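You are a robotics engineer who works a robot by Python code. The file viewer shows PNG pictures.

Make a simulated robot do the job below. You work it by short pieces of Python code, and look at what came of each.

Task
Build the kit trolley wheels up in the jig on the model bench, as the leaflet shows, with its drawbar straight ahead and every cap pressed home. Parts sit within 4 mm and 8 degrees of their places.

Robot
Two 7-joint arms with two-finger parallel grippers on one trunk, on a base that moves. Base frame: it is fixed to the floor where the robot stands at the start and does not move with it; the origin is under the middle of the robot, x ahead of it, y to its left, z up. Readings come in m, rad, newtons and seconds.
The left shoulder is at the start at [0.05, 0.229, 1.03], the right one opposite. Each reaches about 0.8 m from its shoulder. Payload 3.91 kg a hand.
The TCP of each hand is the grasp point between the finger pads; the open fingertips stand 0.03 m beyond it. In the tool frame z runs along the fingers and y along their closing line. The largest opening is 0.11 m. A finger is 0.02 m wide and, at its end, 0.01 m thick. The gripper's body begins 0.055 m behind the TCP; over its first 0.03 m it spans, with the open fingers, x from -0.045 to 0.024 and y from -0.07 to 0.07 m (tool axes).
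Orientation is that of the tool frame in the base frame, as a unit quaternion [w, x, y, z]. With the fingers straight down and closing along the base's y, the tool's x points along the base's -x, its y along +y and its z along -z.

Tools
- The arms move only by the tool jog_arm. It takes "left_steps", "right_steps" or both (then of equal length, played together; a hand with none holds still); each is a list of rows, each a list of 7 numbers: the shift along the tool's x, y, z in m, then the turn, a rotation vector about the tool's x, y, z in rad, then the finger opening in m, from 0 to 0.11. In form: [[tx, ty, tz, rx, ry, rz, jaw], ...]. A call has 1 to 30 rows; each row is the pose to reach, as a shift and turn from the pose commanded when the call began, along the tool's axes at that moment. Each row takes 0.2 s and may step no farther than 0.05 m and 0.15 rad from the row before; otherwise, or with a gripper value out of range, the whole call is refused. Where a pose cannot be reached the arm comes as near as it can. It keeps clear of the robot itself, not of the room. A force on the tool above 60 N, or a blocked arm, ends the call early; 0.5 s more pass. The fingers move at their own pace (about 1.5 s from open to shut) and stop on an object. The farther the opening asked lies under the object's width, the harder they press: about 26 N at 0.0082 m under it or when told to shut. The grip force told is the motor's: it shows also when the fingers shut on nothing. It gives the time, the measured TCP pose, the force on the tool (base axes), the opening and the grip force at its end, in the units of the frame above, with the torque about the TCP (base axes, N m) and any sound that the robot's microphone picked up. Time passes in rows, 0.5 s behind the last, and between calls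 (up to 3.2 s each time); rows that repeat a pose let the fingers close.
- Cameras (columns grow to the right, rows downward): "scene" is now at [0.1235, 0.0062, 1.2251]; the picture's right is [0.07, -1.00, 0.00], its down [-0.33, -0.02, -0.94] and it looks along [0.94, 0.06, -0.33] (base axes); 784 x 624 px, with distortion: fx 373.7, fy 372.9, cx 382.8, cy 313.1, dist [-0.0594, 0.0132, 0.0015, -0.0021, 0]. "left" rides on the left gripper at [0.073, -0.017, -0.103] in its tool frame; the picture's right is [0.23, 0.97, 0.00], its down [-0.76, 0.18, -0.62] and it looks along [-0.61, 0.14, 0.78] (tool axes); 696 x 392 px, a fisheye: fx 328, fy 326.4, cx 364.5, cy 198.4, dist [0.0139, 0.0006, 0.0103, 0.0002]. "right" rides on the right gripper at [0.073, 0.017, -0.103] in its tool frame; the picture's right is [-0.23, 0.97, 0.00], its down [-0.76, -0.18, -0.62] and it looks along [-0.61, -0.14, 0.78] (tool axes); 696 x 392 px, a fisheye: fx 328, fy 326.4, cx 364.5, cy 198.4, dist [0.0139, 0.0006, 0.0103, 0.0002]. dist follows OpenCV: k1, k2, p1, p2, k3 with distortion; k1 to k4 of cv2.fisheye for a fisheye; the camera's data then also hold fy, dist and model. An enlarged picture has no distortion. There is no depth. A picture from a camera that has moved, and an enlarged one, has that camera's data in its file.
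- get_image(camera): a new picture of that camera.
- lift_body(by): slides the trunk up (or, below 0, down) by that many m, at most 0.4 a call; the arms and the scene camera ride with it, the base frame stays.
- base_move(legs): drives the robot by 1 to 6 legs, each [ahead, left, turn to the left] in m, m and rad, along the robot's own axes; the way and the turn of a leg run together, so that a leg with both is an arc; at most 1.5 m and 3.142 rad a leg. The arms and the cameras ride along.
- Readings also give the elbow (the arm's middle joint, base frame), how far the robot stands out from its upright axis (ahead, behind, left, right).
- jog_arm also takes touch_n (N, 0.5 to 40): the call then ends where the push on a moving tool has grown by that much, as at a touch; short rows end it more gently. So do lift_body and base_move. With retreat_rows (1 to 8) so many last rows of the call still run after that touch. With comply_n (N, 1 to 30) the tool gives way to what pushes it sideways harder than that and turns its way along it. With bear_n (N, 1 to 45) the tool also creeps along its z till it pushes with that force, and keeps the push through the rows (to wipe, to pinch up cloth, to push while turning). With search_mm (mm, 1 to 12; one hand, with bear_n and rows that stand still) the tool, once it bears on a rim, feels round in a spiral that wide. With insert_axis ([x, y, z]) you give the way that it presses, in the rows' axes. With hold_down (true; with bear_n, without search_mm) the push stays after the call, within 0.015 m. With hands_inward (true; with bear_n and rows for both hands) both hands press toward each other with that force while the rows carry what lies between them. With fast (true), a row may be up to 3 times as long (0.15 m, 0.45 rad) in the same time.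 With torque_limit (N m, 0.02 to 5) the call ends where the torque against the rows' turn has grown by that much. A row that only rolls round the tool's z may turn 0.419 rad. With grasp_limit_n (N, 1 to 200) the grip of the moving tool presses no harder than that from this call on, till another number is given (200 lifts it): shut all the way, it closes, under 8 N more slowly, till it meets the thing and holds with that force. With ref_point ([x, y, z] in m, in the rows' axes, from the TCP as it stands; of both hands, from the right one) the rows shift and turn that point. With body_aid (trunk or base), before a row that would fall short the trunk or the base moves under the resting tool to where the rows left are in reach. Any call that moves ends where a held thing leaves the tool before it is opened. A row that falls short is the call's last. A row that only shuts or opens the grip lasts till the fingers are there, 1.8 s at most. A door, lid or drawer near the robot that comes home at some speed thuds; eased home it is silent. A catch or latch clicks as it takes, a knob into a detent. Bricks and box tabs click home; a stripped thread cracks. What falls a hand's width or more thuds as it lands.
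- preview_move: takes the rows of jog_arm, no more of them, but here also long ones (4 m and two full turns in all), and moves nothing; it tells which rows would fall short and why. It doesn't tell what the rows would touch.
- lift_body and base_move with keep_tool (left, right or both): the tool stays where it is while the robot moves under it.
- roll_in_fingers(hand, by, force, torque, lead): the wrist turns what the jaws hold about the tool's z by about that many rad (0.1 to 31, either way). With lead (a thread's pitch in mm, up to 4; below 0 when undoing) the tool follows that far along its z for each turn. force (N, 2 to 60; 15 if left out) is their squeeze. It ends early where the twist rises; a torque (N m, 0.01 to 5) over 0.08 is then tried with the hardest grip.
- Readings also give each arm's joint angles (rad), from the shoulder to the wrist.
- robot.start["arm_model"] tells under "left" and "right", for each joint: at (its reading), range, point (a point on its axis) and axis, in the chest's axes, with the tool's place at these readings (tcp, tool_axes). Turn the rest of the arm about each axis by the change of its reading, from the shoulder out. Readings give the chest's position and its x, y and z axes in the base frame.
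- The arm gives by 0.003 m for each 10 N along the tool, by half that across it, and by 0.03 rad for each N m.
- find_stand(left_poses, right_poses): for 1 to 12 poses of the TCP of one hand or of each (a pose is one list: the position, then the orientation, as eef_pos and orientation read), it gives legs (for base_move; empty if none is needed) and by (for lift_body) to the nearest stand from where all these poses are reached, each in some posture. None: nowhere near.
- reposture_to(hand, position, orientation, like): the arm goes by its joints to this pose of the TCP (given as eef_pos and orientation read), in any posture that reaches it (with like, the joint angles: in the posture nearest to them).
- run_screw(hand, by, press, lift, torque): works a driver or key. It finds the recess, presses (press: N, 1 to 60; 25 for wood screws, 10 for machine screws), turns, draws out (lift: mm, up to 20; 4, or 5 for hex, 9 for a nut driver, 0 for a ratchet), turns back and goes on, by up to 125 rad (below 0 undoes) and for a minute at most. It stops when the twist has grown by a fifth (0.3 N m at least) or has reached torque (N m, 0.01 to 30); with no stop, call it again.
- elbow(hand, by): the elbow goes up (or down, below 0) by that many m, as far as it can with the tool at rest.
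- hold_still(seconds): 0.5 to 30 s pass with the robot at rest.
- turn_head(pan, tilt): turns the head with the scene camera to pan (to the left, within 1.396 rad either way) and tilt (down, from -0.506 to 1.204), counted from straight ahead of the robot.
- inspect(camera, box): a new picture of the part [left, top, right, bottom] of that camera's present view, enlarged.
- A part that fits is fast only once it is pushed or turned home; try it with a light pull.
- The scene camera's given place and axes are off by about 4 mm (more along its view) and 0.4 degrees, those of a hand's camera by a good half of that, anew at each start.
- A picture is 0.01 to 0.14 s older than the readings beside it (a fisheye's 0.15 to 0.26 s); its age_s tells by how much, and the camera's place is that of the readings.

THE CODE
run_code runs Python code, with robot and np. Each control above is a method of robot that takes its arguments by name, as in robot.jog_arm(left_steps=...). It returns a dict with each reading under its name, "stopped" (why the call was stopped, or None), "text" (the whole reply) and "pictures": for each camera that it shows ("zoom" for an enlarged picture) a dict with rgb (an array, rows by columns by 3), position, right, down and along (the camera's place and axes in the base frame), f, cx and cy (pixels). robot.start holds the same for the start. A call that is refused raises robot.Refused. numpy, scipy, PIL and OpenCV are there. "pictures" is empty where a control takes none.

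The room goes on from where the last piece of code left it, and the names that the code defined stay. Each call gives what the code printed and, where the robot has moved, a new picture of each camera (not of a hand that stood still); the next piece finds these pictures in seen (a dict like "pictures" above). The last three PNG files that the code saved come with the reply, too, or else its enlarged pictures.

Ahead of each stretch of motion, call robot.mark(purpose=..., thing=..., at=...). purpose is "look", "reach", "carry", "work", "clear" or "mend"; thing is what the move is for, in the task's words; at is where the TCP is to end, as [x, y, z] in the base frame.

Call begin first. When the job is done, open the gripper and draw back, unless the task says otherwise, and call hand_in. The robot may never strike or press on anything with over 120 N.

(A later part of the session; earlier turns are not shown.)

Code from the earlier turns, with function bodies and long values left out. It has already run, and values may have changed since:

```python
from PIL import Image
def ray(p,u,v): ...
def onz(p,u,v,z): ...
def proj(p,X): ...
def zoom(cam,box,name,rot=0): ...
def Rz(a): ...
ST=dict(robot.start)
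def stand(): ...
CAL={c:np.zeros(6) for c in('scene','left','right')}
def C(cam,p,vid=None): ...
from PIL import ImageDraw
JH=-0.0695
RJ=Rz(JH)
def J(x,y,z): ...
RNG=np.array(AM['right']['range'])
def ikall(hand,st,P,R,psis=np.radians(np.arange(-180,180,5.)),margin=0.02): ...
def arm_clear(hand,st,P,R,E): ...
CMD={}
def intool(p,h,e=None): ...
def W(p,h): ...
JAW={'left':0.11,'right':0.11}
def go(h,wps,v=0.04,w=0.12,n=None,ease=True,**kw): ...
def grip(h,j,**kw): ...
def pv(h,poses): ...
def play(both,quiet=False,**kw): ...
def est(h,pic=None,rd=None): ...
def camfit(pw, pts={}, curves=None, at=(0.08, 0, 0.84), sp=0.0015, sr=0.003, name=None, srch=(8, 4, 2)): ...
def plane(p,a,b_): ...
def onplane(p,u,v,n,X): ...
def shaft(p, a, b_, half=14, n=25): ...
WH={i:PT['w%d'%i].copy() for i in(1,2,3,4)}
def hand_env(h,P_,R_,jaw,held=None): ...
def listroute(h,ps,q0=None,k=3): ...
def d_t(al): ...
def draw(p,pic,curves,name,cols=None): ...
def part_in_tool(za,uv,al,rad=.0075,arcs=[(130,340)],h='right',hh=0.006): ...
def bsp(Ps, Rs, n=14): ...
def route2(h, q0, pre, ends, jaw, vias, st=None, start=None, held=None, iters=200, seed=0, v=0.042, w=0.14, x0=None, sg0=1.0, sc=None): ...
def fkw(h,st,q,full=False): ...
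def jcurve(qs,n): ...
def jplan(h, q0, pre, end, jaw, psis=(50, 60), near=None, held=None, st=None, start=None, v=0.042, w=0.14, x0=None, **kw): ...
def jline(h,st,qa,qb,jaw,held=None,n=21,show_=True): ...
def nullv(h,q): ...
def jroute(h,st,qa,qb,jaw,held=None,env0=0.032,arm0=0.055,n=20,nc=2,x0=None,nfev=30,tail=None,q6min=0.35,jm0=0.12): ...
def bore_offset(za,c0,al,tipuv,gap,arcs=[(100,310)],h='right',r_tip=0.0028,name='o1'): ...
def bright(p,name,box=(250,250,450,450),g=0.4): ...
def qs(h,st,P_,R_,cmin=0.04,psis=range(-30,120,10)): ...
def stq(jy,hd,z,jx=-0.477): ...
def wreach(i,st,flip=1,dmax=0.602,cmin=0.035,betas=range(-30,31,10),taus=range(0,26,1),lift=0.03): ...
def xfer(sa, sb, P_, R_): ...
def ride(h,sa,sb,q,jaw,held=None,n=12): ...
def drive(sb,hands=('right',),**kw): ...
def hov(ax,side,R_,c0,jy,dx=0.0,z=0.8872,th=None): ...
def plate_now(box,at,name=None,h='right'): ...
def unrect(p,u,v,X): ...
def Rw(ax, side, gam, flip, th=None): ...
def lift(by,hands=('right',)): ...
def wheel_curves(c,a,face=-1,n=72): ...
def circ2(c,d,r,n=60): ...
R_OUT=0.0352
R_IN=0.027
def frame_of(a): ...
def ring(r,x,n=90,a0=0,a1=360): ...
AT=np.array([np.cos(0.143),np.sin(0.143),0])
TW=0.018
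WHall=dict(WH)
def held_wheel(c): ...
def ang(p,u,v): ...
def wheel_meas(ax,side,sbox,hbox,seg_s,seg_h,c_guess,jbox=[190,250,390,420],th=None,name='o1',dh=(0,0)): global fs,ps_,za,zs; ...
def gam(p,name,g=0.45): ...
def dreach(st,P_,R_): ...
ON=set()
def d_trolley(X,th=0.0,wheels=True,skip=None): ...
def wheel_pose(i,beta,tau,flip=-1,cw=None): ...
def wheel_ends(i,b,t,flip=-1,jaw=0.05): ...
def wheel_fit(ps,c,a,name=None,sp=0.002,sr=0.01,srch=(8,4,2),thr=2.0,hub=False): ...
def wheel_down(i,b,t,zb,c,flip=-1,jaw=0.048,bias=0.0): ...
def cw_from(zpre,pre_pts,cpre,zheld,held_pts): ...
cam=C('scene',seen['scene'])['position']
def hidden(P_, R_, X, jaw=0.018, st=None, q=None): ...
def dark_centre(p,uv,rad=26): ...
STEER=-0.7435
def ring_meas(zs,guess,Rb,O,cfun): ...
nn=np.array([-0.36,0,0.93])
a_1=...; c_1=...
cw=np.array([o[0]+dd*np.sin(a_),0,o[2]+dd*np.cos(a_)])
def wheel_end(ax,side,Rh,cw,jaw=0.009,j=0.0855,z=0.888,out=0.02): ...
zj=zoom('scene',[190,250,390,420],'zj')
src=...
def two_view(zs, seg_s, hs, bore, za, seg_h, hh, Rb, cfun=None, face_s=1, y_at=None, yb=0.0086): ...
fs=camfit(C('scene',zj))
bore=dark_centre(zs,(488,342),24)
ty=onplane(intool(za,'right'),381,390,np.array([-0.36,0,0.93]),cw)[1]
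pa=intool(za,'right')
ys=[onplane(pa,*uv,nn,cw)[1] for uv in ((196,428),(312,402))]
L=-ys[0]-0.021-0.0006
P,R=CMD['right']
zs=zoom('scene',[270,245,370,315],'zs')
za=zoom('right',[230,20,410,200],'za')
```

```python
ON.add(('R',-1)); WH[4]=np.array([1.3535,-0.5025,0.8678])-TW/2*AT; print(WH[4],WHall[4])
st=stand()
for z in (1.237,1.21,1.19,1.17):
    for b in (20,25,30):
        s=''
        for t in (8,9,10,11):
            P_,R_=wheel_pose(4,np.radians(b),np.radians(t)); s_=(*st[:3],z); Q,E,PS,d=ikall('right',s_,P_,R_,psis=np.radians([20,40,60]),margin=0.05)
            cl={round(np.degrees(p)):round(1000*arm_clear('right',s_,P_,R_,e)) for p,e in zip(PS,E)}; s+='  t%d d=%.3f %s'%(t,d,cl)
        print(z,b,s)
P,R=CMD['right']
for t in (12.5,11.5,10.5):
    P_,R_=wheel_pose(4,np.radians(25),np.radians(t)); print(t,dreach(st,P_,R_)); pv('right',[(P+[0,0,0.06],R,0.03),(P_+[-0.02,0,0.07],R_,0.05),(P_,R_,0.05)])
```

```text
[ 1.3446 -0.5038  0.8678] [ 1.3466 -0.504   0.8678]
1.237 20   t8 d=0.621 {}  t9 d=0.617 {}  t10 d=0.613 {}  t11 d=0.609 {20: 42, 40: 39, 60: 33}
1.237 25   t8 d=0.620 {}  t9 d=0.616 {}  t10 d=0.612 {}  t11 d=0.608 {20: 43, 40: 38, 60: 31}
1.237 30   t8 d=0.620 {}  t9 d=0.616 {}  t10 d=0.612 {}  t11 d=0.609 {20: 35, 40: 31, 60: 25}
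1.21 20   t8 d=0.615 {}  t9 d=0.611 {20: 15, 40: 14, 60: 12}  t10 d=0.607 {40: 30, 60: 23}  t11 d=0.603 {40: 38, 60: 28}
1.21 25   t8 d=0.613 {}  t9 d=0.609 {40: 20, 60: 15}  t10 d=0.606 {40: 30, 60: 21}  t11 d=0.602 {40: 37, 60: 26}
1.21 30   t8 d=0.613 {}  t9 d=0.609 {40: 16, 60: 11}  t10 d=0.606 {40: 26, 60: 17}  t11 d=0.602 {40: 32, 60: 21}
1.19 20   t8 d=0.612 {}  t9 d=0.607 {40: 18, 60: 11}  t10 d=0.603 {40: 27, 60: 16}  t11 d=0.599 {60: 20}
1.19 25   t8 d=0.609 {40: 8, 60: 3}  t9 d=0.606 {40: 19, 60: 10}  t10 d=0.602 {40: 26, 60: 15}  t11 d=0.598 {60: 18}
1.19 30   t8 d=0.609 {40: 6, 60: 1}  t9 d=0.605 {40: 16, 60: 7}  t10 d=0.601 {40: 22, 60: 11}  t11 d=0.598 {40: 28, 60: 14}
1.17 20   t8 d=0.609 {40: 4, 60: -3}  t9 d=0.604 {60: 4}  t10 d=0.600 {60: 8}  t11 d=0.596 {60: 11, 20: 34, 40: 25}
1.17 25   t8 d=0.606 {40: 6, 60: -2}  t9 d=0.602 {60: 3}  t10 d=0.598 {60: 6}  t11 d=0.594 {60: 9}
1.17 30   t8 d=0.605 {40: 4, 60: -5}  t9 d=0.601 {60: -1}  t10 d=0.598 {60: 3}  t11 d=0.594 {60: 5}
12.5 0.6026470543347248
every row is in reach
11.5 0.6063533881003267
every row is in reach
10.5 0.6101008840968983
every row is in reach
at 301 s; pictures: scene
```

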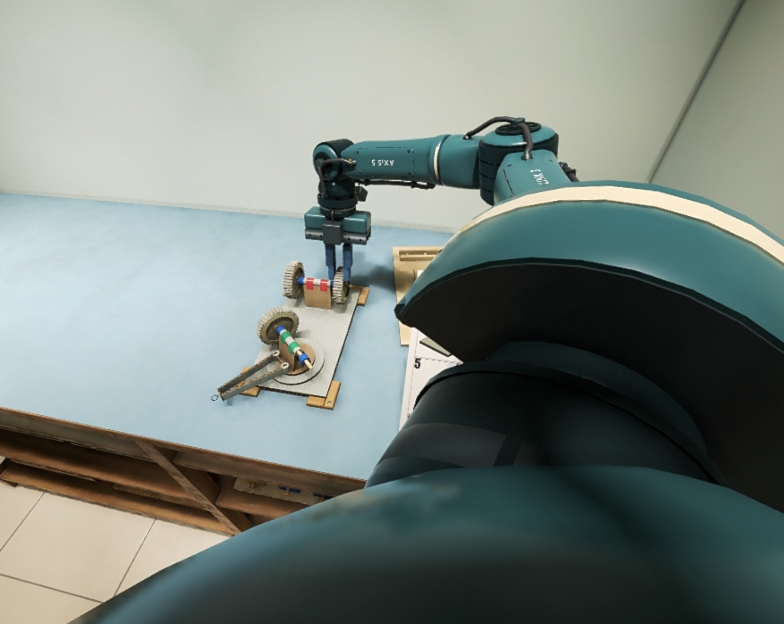

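```python
_wp=wheel_pose
def wheel_pose(i,beta,tau,flip=-1,cw=None):
    P_,R_=_wp(i,beta,tau,flip,cw)
    if i==4: P_=P_+AT*(-0.006-(P_+R_@[0.003,0,0.023]-WH[i]-TW/2*AT)@AT)
    return P_,R_
for b in (22,26):
    print(b,[(t,round(dreach(st,*wheel_pose(4,np.radians(b),np.radians(t))),4)) for t in (12,13,14,15,16)])
P,R=CMD['right']; q0=np.array(ST['right_joint angles']); JAW['right']=0.027
pre=[(P-0.012*R[:,2],R,0.028,0.012),(P-0.036*R[:,2],R,0.03)]
cr=jplan('right',q0,pre,wheel_ends(4,24,15),0.05,psis=(60,),near=np.array([1.2,1.5,-1.6,0.7,-1.6,1.2,1.9]),nfev=25,arm0=0.07)
JAW['right']=0.009; ps=cr[3]; listroute('right',ps,k=2)
```

```text
22 [(12, np.float64(0.6102)), (13, np.float64(0.6073)), (14, np.float64(0.6044)), (15, np.float64(0.6016)), (16, np.float64(0.5989))]
26 [(12, np.float64(0.6096)), (13, np.float64(0.6068)), (14, np.float64(0.6041)), (15, np.float64(0.6014)), (16, np.float64(0.5987))]
jroute cost 0.52 env 0.032 arm 0.063 len 0.40 qend [ 1.16  1.59 -1.64  0.9  -1.78  1.11  2.06]
   (4, 24, 15) 60 score 23.5 n=18 arm=0.047 armend=0.047 env=0.046 err=0.0 jm=0.457 jmend=0.457 dq=0.125 psi=49.517 q=[ 0.973  1.375 -1.723  0.492 -1.451  0.929  1.844] q4=0.492 q6=0.929
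0 [ 1.126 -0.102  0.949] z [-0.21  0.01 -0.98] q [ 1.26  1.23 -1.48  1.22 -1.4   1.43  1.13] psi 84 arm 0.057 env 0.007
2 [ 1.147 -0.12   0.987] z [-0.19  0.04 -0.98] q [ 1.33  1.28 -1.46  1.21 -1.41  1.51  1.19] psi 87 arm 0.067 env 0.032
4 [ 1.183 -0.167  0.997] z [-0.13  0.05 -0.99] q [ 1.34  1.38 -1.45  1.19 -1.44  1.49  1.32] psi 86 arm 0.073 env 0.065
6 [ 1.214 -0.219  0.992] z [-0.05  0.02 -1.  ] q [ 1.32  1.45 -1.47  1.16 -1.49  1.45  1.46] psi 84 arm 0.076 env 0.116
8 [ 1.242 -0.274  0.979] z [ 0.03 -0.06 -1.  ] q [ 1.29  1.51 -1.51  1.11 -1.56  1.39  1.61] psi 80 arm 0.077 env 0.110
10 [ 1.268 -0.334  0.966] z [ 0.11 -0.17 -0.98] q [ 1.25  1.54 -1.55  1.05 -1.64  1.31  1.76] psi 75 arm 0.078 env 0.093
12 [ 1.294 -0.397  0.958] z [ 0.21 -0.28 -0.94] q [ 1.2   1.57 -1.6   0.98 -1.72  1.21  1.92] psi 69 arm 0.079 env 0.075
14 [ 1.318 -0.451  0.959] z [ 0.29 -0.37 -0.88] q [ 1.15  1.58 -1.64  0.89 -1.77  1.1   2.05] psi 64 arm 0.079 env 0.046
16 [ 1.327 -0.457  0.944] z [ 0.29 -0.37 -0.88] q [ 1.11  1.52 -1.68  0.76 -1.69  1.04  1.99] psi 60 arm 0.071 env 0.029
17 [ 1.329 -0.458  0.941] z [ 0.29 -0.37 -0.88] q [ 1.1   1.5  -1.68  0.73 -1.67  1.03  1.98] psi 59 arm 0.069 env 0.027
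at 301 s; pictures: none, as the robot has not moved
```

```python
P,R=CMD['right']
robot.mark(purpose='clear',thing='rear right wheel',at=[float(v) for v in ps[2][0]])
r=play({'right':[(P,R,0.027)]+ps[:3]})
robot.mark(purpose='reach',thing='last wheel',at=[float(v) for v in ps[-1][0]])
r=play({'right':ps[3:]})
zb1=zoom('right',[285,5,415,155],'zb1')
```

```text
right P=[ 1.1475 -0.1206  0.986 ] w=0.0318 g=0.1 F=[0.0, -1.0, -0.6] T=[0.0, 0.0, -0.03] q=[ 1.32  1.28 -1.44  1.2  -1.41  1.51  1.17] psi=86 armclr=0.067 zc=1.237 cmd=[ 1.1473 -0.1197  0.9873] dP=[ 0.2 -0.9 -1.3] dR=[0.002 0.004 0.006]
right P=[ 1.3296 -0.4585  0.9429] w=0.0503 g=0.0 F=[0.2, 0.0, -0.6] T=[-0.01, -0.01, 0.0] q=[ 1.02  1.49 -1.57  0.7  -1.69  1.04  1.96] psi=61 armclr=0.066 zc=1.237 cmd=[ 1.3293 -0.4583  0.9405] dP=[ 0.3 -0.2  2.4] dR=[-0.002  0.003  0.001]
at 306 s; pictures: scene, right, zb1.png
```

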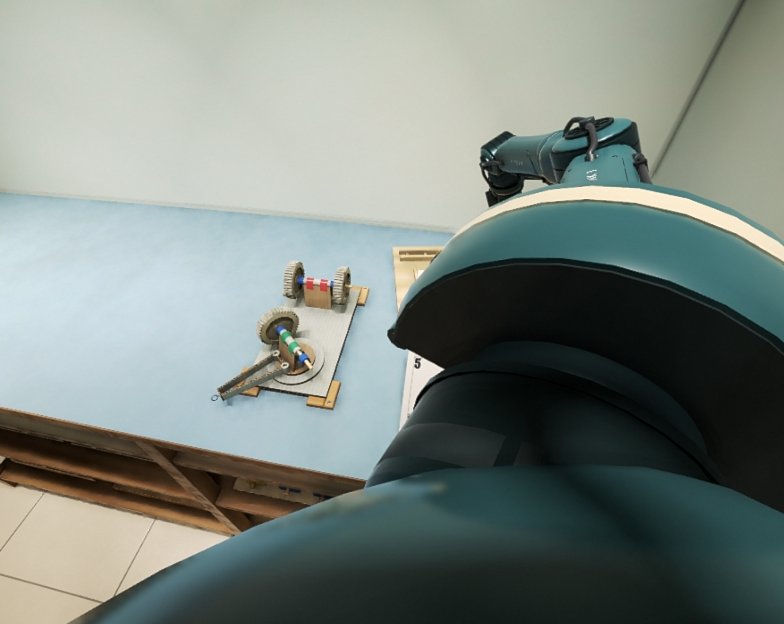

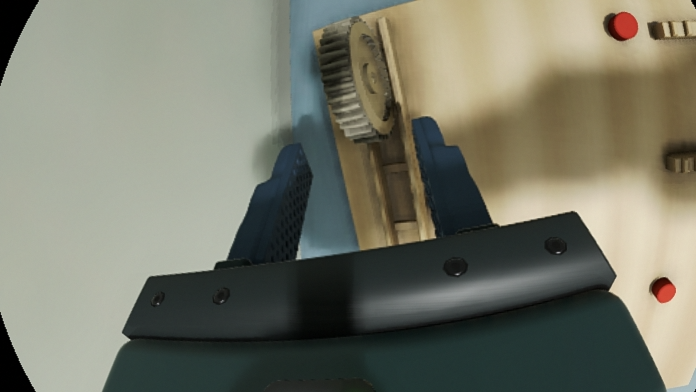

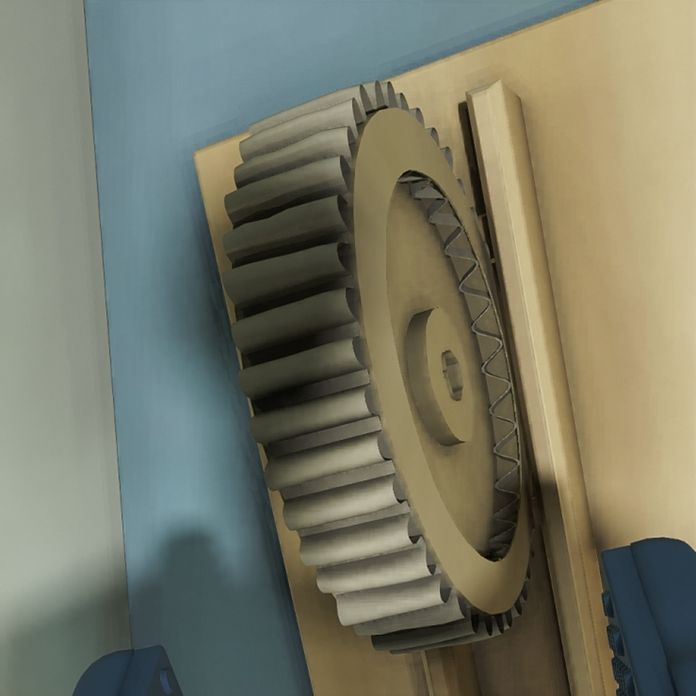

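```python
out=wheel_fit([W(zb1,'right')],WH[4]+TW/2*AT,AT,name='wf',srch=(14,8,4,2),sr=0.005)
print(out,TW,AT)
import inspect as _i
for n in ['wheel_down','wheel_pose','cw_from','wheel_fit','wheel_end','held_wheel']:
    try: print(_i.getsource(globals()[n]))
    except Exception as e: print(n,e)
```

```text
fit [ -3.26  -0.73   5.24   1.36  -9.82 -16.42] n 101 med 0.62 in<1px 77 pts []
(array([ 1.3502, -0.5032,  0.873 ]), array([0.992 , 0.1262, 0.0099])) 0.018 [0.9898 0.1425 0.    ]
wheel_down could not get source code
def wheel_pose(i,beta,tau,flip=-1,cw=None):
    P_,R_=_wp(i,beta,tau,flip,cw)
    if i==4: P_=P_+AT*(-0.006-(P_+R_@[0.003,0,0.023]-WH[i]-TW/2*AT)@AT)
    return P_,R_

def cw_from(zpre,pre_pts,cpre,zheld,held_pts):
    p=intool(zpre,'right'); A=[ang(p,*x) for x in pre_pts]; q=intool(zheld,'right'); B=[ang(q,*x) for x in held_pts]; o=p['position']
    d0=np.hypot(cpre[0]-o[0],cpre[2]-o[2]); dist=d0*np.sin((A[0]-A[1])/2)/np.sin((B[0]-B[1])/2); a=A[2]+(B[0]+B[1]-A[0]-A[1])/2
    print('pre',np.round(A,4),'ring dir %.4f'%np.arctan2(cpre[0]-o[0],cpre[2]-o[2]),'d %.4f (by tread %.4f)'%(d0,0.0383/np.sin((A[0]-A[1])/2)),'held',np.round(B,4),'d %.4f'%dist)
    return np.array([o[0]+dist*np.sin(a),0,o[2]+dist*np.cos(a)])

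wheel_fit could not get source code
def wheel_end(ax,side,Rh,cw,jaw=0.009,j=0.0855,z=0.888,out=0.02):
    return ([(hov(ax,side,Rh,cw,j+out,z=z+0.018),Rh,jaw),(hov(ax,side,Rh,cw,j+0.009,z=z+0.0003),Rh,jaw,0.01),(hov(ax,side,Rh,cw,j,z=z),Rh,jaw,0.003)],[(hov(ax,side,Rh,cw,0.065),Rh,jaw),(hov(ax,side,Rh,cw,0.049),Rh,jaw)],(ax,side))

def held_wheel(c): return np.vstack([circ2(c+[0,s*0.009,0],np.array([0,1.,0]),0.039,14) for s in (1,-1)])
at 306 s; pictures: wf.png
```

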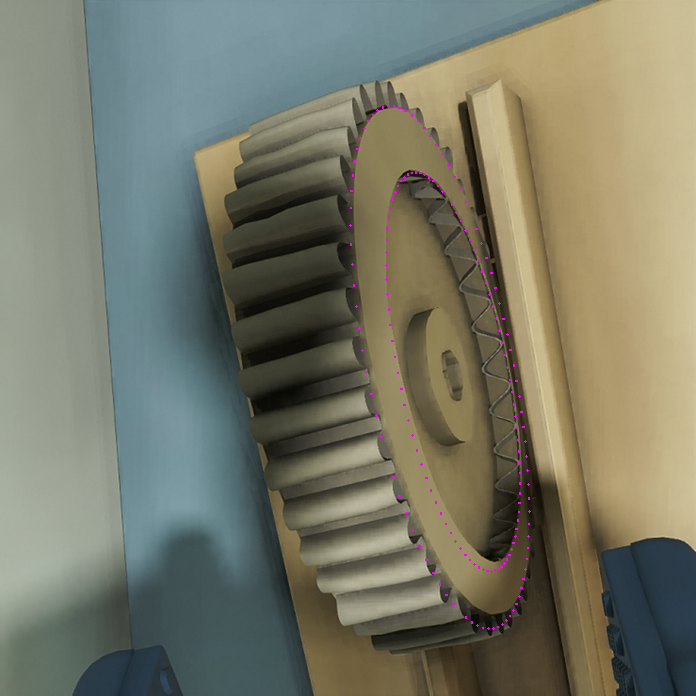

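```python
zw=W(zb1,'right')
c0=WH[4]+TW/2*AT
for d in [(0,0,0),(-0.002,0.001,0.0),(-0.002,0.002,0.002),(0,0.002,0)]:
    out=wheel_fit([zw],c0+np.array(d),AT,srch=(10,6,3,2),sr=0.005); print(out)
# manual: extreme points of the inner ring
print(onz(zw,453,376,0.8678))
```

```text
fit [-1.74 -0.14  2.45 -0.36  1.76  5.38] n 73 med 0.54 in<1px 57 pts []
(array([ 1.3518, -0.5026,  0.8702]), array([ 0.989 ,  0.1478, -0.0018]))
fit [ -1.37  -1.77   4.86   0.94  -6.16 -10.96] n 96 med 0.74 in<1px 66 pts []
(array([ 1.3501, -0.5033,  0.8727]), array([0.9913, 0.1317, 0.0062]))
fit [ 0.93 -0.99 -2.63 -0.14  0.91 -2.78] n 74 med 0.61 in<1px 50 pts []
(array([ 1.3524, -0.5015,  0.8672]), array([ 0.9902,  0.1398, -0.0009]))
fit [-0.51 -0.45 -0.33 -2.57 17.86 -4.82] n 70 med 0.65 in<1px 52 pts []
(array([ 1.353 , -0.501 ,  0.8675]), array([ 0.9903,  0.1377, -0.018 ]))
[ 1.3443 -0.5055  0.8678]
at 306 s; pictures: none, as the robot has not moved
```

```python
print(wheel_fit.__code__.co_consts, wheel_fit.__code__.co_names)
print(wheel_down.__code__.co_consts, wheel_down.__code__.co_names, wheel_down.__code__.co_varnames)
out=wheel_fit([zw],np.array([1.3524,-0.5015,0.8672]),AT,name='wf',srch=(4,3,2),sr=0.005); print(out)
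from PIL import Image
im=Image.fromarray(zb1['rgb'].astype(np.uint8)).crop((330,80,570,660)).resize((480,1160),Image.LANCZOS); im.save('crop.png')
```

```text
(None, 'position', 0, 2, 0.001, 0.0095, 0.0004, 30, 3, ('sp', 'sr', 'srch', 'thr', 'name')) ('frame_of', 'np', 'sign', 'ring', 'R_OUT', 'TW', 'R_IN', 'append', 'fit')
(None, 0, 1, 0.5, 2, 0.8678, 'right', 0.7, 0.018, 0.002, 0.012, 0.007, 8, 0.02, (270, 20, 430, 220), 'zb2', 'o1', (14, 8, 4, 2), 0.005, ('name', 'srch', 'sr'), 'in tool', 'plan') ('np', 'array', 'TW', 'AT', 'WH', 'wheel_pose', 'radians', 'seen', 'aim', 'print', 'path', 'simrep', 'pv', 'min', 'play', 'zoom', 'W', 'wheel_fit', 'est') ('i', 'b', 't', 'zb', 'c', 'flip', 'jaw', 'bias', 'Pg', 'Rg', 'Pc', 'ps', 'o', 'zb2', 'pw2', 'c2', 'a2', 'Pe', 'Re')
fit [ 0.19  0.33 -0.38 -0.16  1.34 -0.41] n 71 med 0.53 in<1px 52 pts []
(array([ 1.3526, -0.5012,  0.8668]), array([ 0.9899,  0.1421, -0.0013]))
at 306 s; pictures: wf.png, crop.png
```

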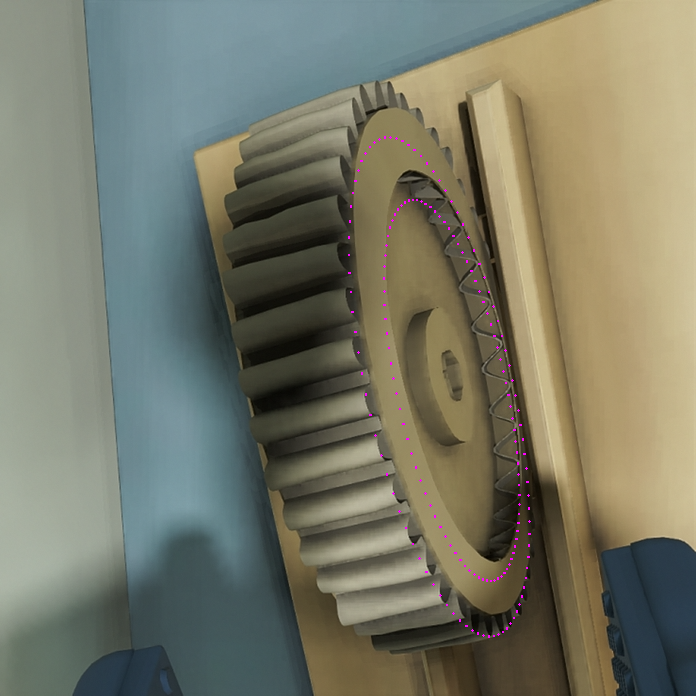

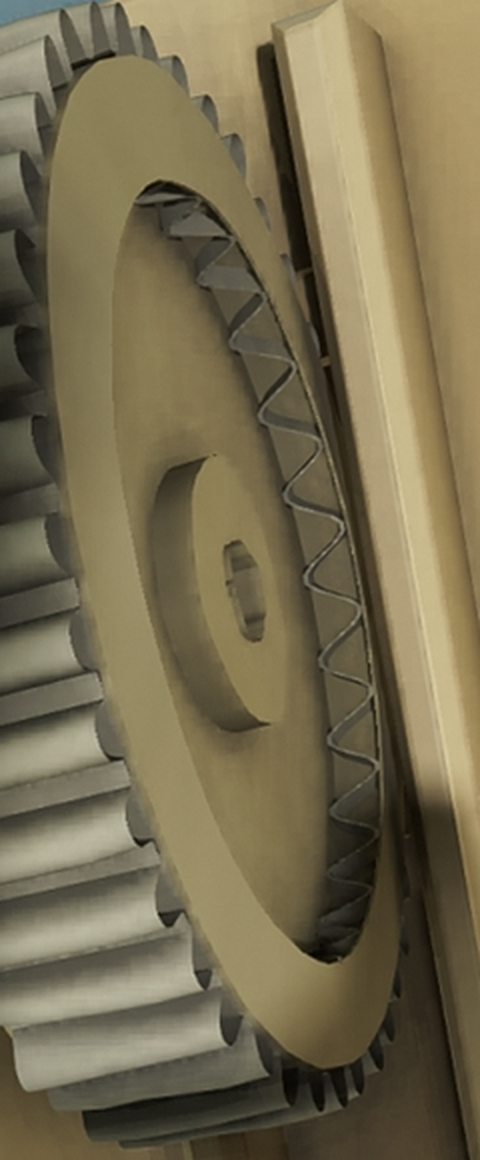

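```python
from scipy.optimize import least_squares
po=np.array([(115,56),(70,90),(48,200),(55,400),(85,600),(130,780),(190,930),(260,1040),(325,1068),(380,1030),(405,930),(200,110),(250,200)])/2+[330,80]
pi_=np.array([(160,181),(125,220),(112,320),(120,480),(150,630),(200,790),(270,920),(330,963),(370,910),(380,780),(360,600),(315,410),(250,255),(205,200)])/2+[330,80]
def rings_manual(zw,po,pi_,c0,a0):
    a0=np.array(a0,float); n0=np.cross([0,0,1.],a0); 
    def parts(x):
        a=a0+x[3]*n0+x[4]*np.array([0,0,1.]); a/=np.linalg.norm(a); n=np.cross([0,0,1.],a); n/=np.linalg.norm(n); u=np.cross(a,n)
        c=c0+x[:3]; s=np.sign((zw['position']-c)@a); return c,a,n,u,s
    def res(x):
        c,a,n,u,s=parts(x); t=np.linspace(0,2*np.pi,720); out=[]
        for pts,rr in((po,R_OUT),(pi_,R_IN)):
            X=c+s*TW/2*a+rr*(np.outer(np.cos(t),n)+np.outer(np.sin(t),u)); uv=np.array([proj(zw,p) for p in X])
            for p in pts:
                d=np.linalg.norm(uv-p,axis=1); k=d.argmin(); tg=uv[(k+1)%719]-uv[k-1]; tg/=np.linalg.norm(tg); out.append((p-uv[k])[0]*tg[1]-(p-uv[k])[1]*tg[0])
        return np.array(out)
    o=least_squares(res,np.zeros(5),x_scale=[1e-3]*3+[1e-2]*2,diff_step=None,loss='soft_l1'); c,a,n,u,s=parts(o.x); print('res',np.round(o.fun,1)); return c,a
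c_1,a_1=rings_manual(zw,po,pi_,c0,AT); print(c_1,a_1,c0,R_OUT,R_IN)
out=wheel_fit([zw],c_1,a_1,name='wf',srch=(4,3,2),sr=0.005); print(out)
```

```text
Traceback (most recent call last):
  File "code226", line 17, in <module>
    c_1,a_1=rings_manual(zw,po,pi_,c0,AT); print(c_1,a_1,c0,R_OUT,R_IN)
            ~~~~~~~~~~~~^^^^^^^^^^^^^^^^^
  File "code226", line 16, in rings_manual
    o=least_squares(res,np.zeros(5),x_scale=[1e-3]*3+[1e-2]*2,diff_step=None,loss='soft_l1'); c,a,n,u,s=parts(o.x); print('res',np.round(o.fun,1)); return c,a
  File "code226", line 14, in res
    d=np.linalg.norm(uv-p,axis=1); k=d.argmin(); tg=uv[(k+1)%719]-uv[k-1]; tg/=np.linalg.norm(tg); out.append((p-uv[k])[0]*tg[1]-(p-uv[k])[1]*tg[0])
                                                                                                                           ~~^^^
IndexError: index 1 is out of bounds for axis 0 with size 1
at 306 s; pictures: none, as the robot has not moved
```

```python
def rings_manual(zw,po,pi_,c0,a0):
    a0=np.array(a0,float); n0=np.cross([0,0,1.],a0); 
    def parts(x):
        a=a0+x[3]*n0+x[4]*np.array([0,0,1.]); a/=np.linalg.norm(a); n=np.cross([0,0,1.],a); n/=np.linalg.norm(n); u=np.cross(a,n)
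        c=c0+x[:3]; s=np.sign((zw['position']-c)@a); return c,a,n,u,s
    def res(x):
        c,a,n,u,s=parts(x); t=np.linspace(0,2*np.pi,720); out=[]
        for pts,rr in((po,R_OUT),(pi_,R_IN)):
            X=c+s*TW/2*a+rr*(np.outer(np.cos(t),n)+np.outer(np.sin(t),u)); uv=np.asarray(proj(zw,X)).reshape(-1,2)
            for p in pts:
                d=np.linalg.norm(uv-p,axis=1); k=d.argmin(); tg=uv[(k+1)%719]-uv[k-1]; tg/=np.linalg.norm(tg); out.append((p-uv[k])[0]*tg[1]-(p-uv[k])[1]*tg[0])
        return np.array(out)
    o=least_squares(res,np.zeros(5),x_scale=[1e-3]*3+[1e-2]*2,loss='soft_l1'); c,a,n,u,s=parts(o.x); print('res',np.round(o.fun,1)); return c,a
c_1,a_1=rings_manual(zw,po,pi_,c0,AT); print(c_1,a_1,c0,R_OUT,R_IN)
out=wheel_fit([zw],c_1,a_1,name='wf',srch=(4,3,2),sr=0.005); print(out)
```

```text
res [-2.3  3.2  1.6 -0.1  1.1  3.4  4.   4.5 -1.7 -1.  -0.8 -4.4 -6.4  1.  -0.5 -3.2 -3.3 -4.4 -4.3 -4.   1.6  2.1  0.2 -0.6  0.6  1.9  0.9]
[ 1.3519 -0.5044  0.8685] [ 0.9908  0.1354 -0.0056] [ 1.3535 -0.5025  0.8678] 0.0352 0.027
fit [-0.38  0.08  0.07  0.32 -2.27  0.39] n 107 med 0.48 in<1px 88 pts []
(array([ 1.3515, -0.5043,  0.8686]), array([ 0.9907,  0.1357, -0.0033]))
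at 306 s; pictures: wf.png
```

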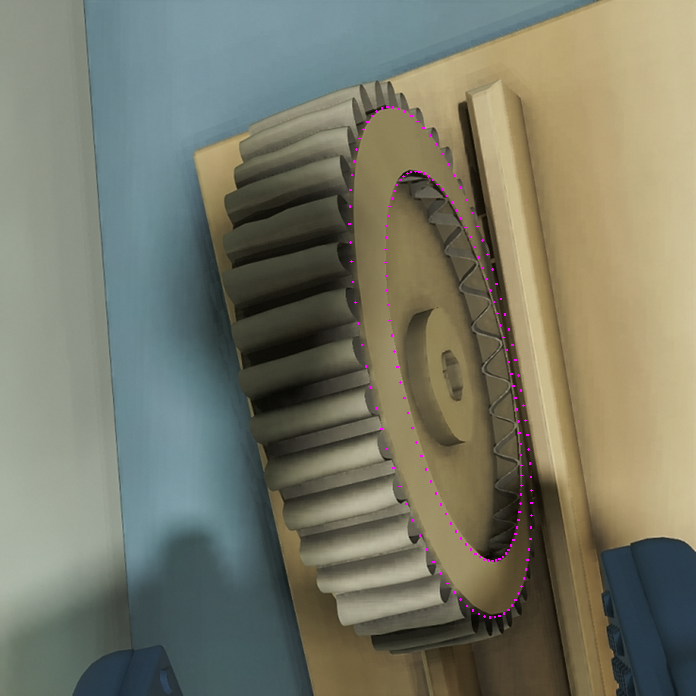

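```python
c_1=out[0]
robot.mark(purpose='reach',thing='last wheel',at=[float(v) for v in wheel_pose(4,np.radians(24),np.radians(14.5))[0]])
zb2,cpre=wheel_down(4,24,14.5,zb1,c_1,jaw=0.05)
print(cpre)
```

```text
[ 1.336  -0.4737  0.9093] [ 1.3356 -0.4736  0.9079]
sim n=7 end q=[ 0.9   1.38 -1.6   0.5  -1.5   0.95  1.84] psi 52..59 end 52  min arm 0.045 hand 0.032 err 0.0001
every row is in reach
right P=[ 1.3373 -0.4725  0.9087] w=0.0503 g=0.1 F=[-0.1, 0.0, 0.0] T=[0.02, 0.03, 0.02] q=[ 0.9   1.35 -1.58  0.43 -1.49  0.96  1.8 ] psi=53 armclr=0.042 zc=1.237 cmd=[ 1.3356 -0.4736  0.9079] dP=[1.7 1.1 0.8] dR=[-0.002  0.004 -0.003]
fit [ 0.28  0.35 -2.46 -0.16  1.11 -5.19] n 133 med 0.47 in<1px 107 pts []
[ 1.3518 -0.5039  0.8661] in tool [0.0123 0.0012 0.0534] [-0.0979 -0.9687  0.2281] plan [ 0.0124 -0.0003  0.0521]
[0.0123 0.0012 0.0534]
at 307 s; pictures: scene, right, zb2.png, o1.png
```

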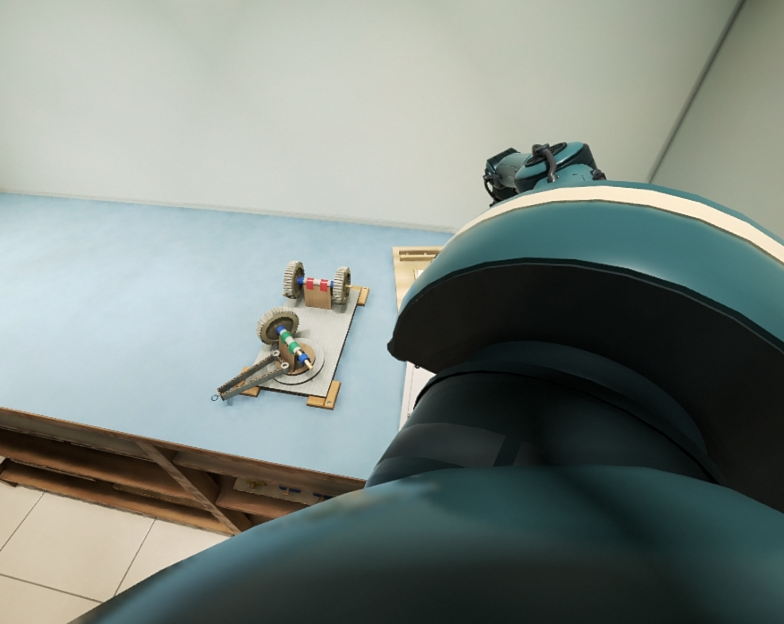

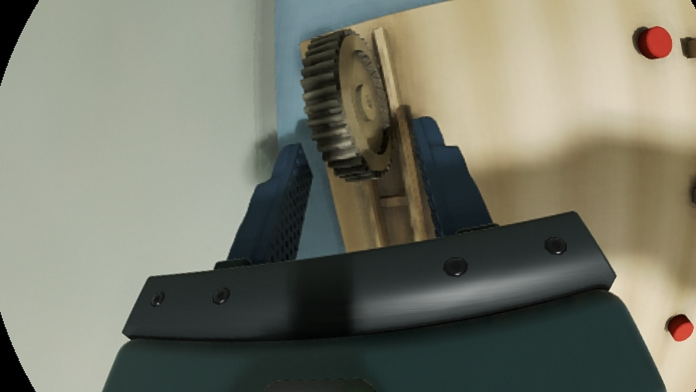

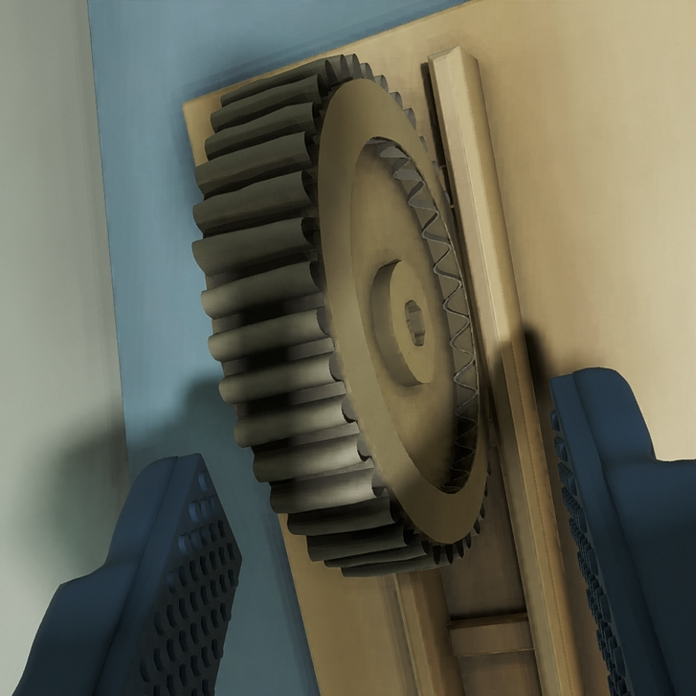

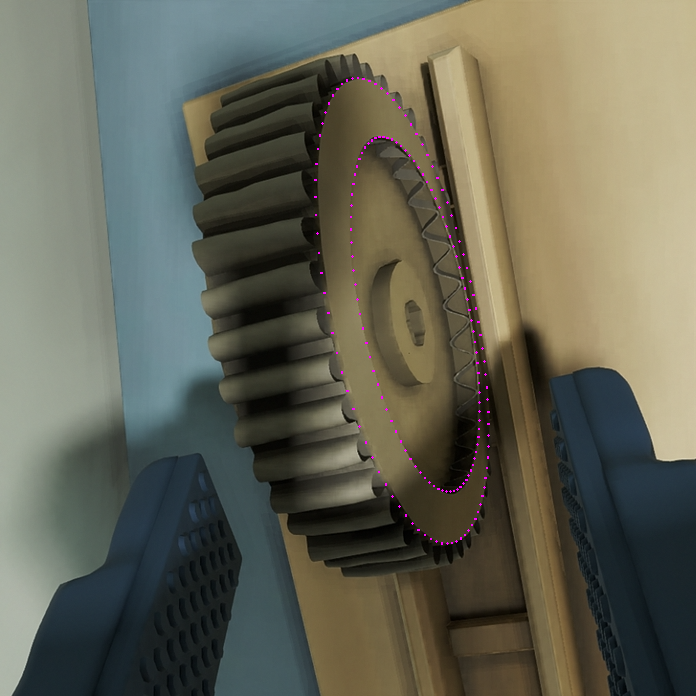

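```python
P,R=CMD['right']
robot.mark(purpose='reach',thing='last wheel',at=[float(v) for v in P])
r=grip('right',0.009,grasp_limit_n=6)
zb3=zoom('right',[270,20,430,220],'zb3')
up=np.array([0,0,1.])*0.022-AT*0.004
robot.mark(purpose='carry',thing='last wheel',at=[float(v) for v in P+up])
r=go('right',[(P+up,R,0.009)],v=0.008,touch_n=8)
print(r['stopped'])
```

```text
right P=[ 1.337  -0.4724  0.9087] w=0.0204 g=6.0 F=[-0.6, -0.8, -0.7] T=[-0.01, 0.07, 0.01] q=[ 0.9   1.35 -1.58  0.43 -1.5   0.96  1.79] psi=52 armclr=0.042 zc=1.237 cmd=[ 1.3356 -0.4736  0.9079] dP=[1.4 1.2 0.8] dR=[0.    0.005 0.003]
right P=[ 1.3325 -0.4745  0.9299] w=0.0186 g=5.4 F=[0.1, -0.1, -0.3] T=[-0.05, 0.0, 0.0] q=[ 0.96  1.46 -1.58  0.62 -1.59  0.99  1.89] psi=56 armclr=0.060 zc=1.237 cmd=[ 1.3316 -0.4742  0.9299] dP=[ 0.9 -0.3 -0. ] dR=[-0.001 -0.003  0.   ]
None
at 311 s; pictures: scene, right, zb3.png
```

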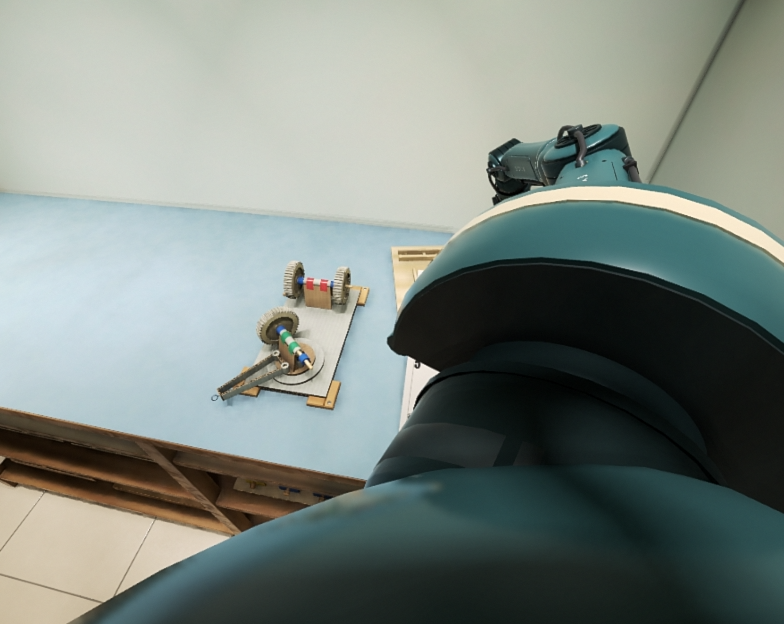

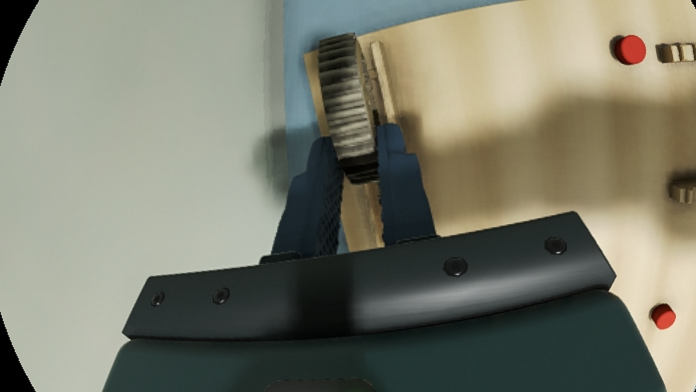

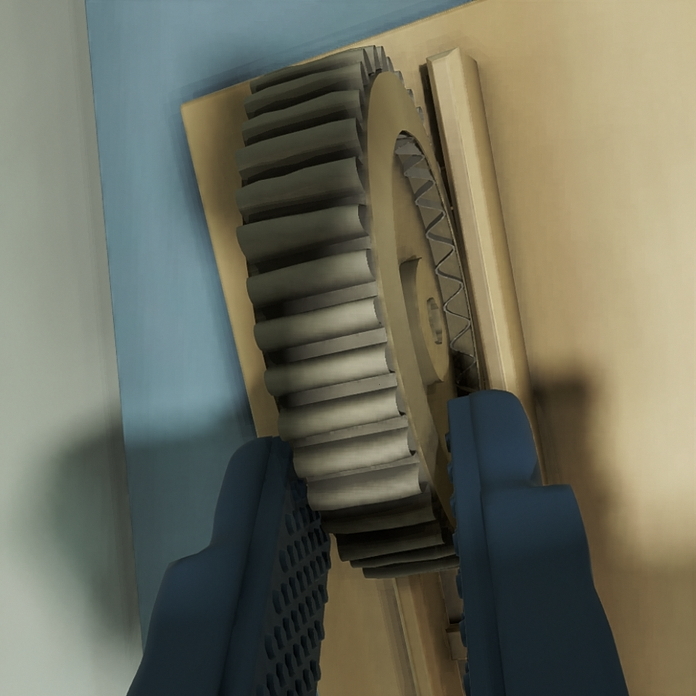

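```python
zb4=zoom('right',[270,20,430,220],'zb4')
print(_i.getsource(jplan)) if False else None
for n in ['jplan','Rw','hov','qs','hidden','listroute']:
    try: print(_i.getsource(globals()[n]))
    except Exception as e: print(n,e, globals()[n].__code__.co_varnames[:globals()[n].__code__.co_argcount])
print(ST.keys())
cw=np.array([0.0123,0,0.0534])
st=stand()
for fl in (-1,1):
  for g in (-30,-20,-10,0,10,20,30):
    Rh=Rw('F',-1,np.radians(g),fl); 
    try:
        o=qs('right',st,hov('F',-1,Rh,cw,0.0855,z=0.888),Rh)
        print(fl,g,np.round(Rh[:,2],2),o if o is None else [np.round(x,2) if hasattr(x,'shape') else x for x in o][:3])
    except Exception as e: print(fl,g,e)
```

```text
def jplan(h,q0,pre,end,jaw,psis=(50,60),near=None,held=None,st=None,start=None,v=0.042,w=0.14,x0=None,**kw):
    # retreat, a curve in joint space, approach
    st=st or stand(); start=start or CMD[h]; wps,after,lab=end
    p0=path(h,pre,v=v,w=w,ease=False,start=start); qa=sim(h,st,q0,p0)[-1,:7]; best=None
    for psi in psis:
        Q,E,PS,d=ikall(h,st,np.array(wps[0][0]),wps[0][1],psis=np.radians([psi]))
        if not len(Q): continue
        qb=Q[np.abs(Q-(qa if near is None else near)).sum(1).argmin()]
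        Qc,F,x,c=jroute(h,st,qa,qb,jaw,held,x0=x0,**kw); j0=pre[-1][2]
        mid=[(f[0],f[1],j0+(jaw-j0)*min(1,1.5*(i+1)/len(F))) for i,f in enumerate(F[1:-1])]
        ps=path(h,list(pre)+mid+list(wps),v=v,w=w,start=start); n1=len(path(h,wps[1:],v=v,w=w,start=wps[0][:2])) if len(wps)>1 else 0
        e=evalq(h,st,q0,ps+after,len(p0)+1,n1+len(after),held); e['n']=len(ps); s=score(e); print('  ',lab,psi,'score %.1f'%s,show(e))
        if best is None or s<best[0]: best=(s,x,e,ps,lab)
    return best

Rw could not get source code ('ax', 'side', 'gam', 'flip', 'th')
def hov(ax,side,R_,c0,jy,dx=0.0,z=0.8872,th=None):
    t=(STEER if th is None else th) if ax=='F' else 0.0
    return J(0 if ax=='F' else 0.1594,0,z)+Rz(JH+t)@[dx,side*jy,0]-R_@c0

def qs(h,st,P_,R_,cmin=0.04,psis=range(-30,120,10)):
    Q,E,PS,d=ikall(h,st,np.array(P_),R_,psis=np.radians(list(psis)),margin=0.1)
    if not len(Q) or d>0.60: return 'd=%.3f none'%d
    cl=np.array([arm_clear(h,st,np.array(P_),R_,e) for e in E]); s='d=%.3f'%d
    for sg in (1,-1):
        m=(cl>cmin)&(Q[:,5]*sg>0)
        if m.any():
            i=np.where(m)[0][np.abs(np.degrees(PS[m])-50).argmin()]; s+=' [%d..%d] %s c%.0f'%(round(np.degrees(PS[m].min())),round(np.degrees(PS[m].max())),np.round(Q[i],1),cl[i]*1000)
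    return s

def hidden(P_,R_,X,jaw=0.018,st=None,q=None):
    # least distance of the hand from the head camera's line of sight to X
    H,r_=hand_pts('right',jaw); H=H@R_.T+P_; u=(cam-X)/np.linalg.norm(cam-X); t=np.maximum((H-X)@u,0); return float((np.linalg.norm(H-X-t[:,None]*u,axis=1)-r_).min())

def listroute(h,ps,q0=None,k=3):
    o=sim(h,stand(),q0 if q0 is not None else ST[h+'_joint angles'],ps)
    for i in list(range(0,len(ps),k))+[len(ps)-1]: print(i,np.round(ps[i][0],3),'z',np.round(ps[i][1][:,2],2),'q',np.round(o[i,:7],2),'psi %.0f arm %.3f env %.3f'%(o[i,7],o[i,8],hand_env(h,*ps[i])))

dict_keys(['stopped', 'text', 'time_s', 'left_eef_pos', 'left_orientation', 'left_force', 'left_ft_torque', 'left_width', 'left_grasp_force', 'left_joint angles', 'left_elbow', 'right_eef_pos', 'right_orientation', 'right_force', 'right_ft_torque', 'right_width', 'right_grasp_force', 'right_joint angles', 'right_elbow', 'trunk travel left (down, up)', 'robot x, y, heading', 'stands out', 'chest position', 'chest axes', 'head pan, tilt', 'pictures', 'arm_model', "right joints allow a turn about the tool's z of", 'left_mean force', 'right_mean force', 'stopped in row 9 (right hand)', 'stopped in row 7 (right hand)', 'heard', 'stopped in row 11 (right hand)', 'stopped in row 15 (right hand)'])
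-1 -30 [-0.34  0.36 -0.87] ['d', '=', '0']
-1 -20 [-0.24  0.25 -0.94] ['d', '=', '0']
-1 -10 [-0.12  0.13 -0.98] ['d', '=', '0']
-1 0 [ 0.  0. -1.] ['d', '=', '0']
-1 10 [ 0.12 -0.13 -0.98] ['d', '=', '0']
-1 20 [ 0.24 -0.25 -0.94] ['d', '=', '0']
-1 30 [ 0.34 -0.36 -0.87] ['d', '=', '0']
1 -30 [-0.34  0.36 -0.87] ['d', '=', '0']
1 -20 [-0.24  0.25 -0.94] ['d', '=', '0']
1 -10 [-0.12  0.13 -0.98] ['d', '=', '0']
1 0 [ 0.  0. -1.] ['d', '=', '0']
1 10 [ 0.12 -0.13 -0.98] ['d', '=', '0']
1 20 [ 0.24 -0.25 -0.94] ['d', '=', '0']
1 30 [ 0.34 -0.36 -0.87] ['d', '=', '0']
at 311 s; pictures: zb4.png
```

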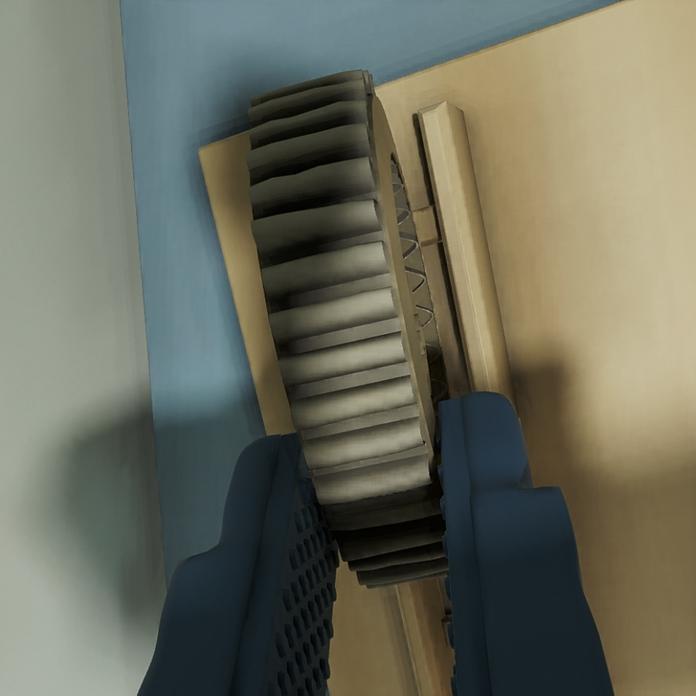

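```python
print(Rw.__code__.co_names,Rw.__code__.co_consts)
for fl in (-1,1):
  for g in (-30,-20,-10,0,10,20,30):
    Rh=Rw('F',-1,g,fl); Rh2=Rw('F',-1,np.radians(g),fl)
    Rh=Rh2
    Ph=hov('F',-1,Rh,cw,0.0855,z=0.888)
    print(fl,g,np.round(Rh[:,2],2),np.round(Rh[:,0],2),qs('right',st,Ph,Rh),'env %.3f'%hand_env('right',Ph,Rh,0.018), 'hid %.3f'%hidden(Ph,Rh,J(0,0,0.8872)+Rz(JH+STEER)@[0,-0.07,0]))
```

```text
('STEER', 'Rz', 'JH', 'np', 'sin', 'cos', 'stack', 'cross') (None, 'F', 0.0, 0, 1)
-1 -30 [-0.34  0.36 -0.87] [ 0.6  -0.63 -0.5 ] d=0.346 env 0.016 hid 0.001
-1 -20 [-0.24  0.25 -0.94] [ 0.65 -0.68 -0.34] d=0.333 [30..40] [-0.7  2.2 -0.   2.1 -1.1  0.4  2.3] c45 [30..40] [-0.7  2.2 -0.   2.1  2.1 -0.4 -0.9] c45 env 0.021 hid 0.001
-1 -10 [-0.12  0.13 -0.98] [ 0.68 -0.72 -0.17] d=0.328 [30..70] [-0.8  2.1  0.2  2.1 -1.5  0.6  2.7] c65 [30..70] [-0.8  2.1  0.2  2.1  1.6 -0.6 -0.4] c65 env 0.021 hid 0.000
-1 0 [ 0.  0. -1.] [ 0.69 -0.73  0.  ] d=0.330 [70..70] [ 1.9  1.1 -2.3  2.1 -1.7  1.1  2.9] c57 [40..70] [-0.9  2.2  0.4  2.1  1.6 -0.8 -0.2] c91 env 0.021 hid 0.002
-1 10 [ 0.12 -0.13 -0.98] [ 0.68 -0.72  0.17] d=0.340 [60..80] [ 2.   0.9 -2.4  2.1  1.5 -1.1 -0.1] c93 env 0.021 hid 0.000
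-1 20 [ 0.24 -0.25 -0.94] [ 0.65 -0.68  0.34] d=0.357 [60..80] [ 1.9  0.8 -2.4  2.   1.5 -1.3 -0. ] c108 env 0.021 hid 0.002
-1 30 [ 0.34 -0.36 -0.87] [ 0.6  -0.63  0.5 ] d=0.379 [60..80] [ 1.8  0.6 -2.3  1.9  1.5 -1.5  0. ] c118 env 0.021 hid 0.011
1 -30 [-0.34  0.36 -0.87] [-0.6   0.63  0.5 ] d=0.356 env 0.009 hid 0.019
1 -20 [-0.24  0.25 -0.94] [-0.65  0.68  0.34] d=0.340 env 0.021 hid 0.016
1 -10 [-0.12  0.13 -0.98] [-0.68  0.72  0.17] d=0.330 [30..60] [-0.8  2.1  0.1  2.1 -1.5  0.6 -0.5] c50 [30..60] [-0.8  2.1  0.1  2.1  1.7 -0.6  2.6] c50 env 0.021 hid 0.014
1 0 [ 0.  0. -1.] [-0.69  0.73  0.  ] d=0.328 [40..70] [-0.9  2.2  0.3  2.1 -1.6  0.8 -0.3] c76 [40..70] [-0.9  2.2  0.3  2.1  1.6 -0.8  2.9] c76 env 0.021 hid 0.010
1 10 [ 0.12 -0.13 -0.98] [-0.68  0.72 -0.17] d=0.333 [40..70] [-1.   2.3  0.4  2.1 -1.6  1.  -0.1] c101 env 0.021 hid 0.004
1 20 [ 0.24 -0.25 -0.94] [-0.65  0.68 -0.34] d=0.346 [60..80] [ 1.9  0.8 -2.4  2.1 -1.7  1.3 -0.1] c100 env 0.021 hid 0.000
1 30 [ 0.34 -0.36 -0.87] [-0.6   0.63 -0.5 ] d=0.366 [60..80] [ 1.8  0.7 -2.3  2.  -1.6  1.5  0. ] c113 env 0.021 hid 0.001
at 311 s; pictures: none, as the robot has not moved
```

```python
q0=np.array(ST['right_joint angles']); P,R=CMD['right']
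pre=[(P+np.array([-0.004,0.002,0.025]),R,0.009)]
res={}
for fl,g,q7 in ((-1,-5,2.8),(1,0,-0.3),(1,8,-0.2)):
    Rh=Rw('F',-1,np.radians(g),fl)
    end=wheel_end('F',-1,Rh,cw,j=0.0705+0.009+0.004,z=0.8885,out=0.02)
    res[fl,g]=jplan('right',q0,pre,end,0.009,psis=(68,76),near=np.array([1.9,1.1,-2.3,2.1,-1.7,1.1,q7]),held=held_wheel(cw))
print([ (j['range']) for j in robot.start['arm_model']['right']['joints']] if 'joints' in robot.start['arm_model']['right'] else robot.start['arm_model']['right'].keys())
```

```text
jroute cost 5.59 env 0.004 arm 0.034 len 0.72 qend [ 1.29  1.34 -1.58  2.23 -1.77  1.31  2.82]
   ('F', -1) 68 score 89.8 n=26 arm=0.017 armend=0.024 env=0.02 err=0.0 jm=0.192 jmend=0.321 dq=0.143 psi=87.452 q=[ 1.155  1.247 -1.446  2.002 -1.766  1.303  2.681] q4=0.716 q6=1.289
jroute cost 79.61 env -0.007 arm 0.035 len 0.66 qend [ 1.56  1.32 -1.89  2.22 -1.74  1.24  2.84]
   ('F', -1) 76 score 128.6 n=24 arm=0.018 armend=0.025 env=-0.007 err=0.0 jm=0.19 jmend=0.32 dq=0.115 psi=87.15 q=[ 1.168  1.248 -1.462  2.002 -1.763  1.298  2.682] q4=0.731 q6=1.285
jroute cost 3.12 env 0.005 arm 0.074 len 0.77 qend [-0.81  2.09  0.32  2.23 -1.62  0.92 -0.26]
   ('F', -1) 68 score 53.6 n=40 arm=0.068 armend=0.084 env=0.023 err=0.0 jm=0.121 jmend=0.17 dq=0.215 psi=53.888 q=[-0.982  2.149  0.435  2.003 -1.517  0.884 -0.411] q4=0.731 q6=0.884
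jroute cost 5.71 env -0.001 arm 0.032 len 0.66 qend [ 1.23  1.36 -1.52  2.23 -1.8   1.4  -0.33]
   ('F', -1) 76 score 132.4 n=36 arm=0.017 armend=0.023 env=-0.001 err=0.0 jm=0.267 jmend=0.51 dq=0.116 psi=87.505 q=[ 1.139  1.256 -1.43   2.003 -1.806  1.382 -0.461] q4=0.732 q6=1.37
jroute cost 99.89 env -0.009 arm 0.057 len 0.66 qend [ 1.86  1.17 -2.24  2.22 -1.75  1.32 -0.17]
   ('F', -1) 68 score 137.8 n=36 arm=0.02 armend=0.027 env=-0.008 err=0.0 jm=0.307 jmend=0.495 dq=0.114 psi=87.61 q=[ 1.234  1.159 -1.53   1.988 -1.856  1.512 -0.366] q4=0.73 q6=1.512
jroute cost 86.14 env -0.007 arm 0.043 len 0.66 qend [ 1.58  1.22 -1.91  2.21 -1.8   1.45 -0.2 ]
   ('F', -1) 76 score 136.4 n=36 arm=0.022 armend=0.029 env=-0.009 err=0.0 jm=0.307 jmend=0.504 dq=0.114 psi=86.996 q=[ 1.256  1.159 -1.556  1.988 -1.85   1.503 -0.363] q4=0.73 q6=1.503
dict_keys(['at', 'range', 'point', 'axis', 'slides', 'tcp', 'tool_axes'])
at 311 s; pictures: none, as the robot has not moved
```

```python
print(RNG, CAL, stand(), cam)
```

```text
[[-1.1519  2.9671]
 [-0.4014  2.5656]
 [-2.5656  2.5656]
 [ 0.0349  2.5133]
 [-2.8623  2.8623]
 [-2.0071  2.0071]
 [-3.002   3.002 ]] {'scene': array([-0.0011,  0.0008,  0.0055,  0.0025,  0.0057, -0.0001]), 'left': array([ 0.0008, -0.0018, -0.0013, -0.0018, -0.0025, -0.0002]), 'right': array([ 0.0027, -0.0005, -0.0011,  0.0016, -0.0015, -0.0012])} (0.4795, -0.2772, 1.108, 1.237) [ 0.575  -0.2404  1.381 ]
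at 311 s; pictures: none, as the robot has not moved
```

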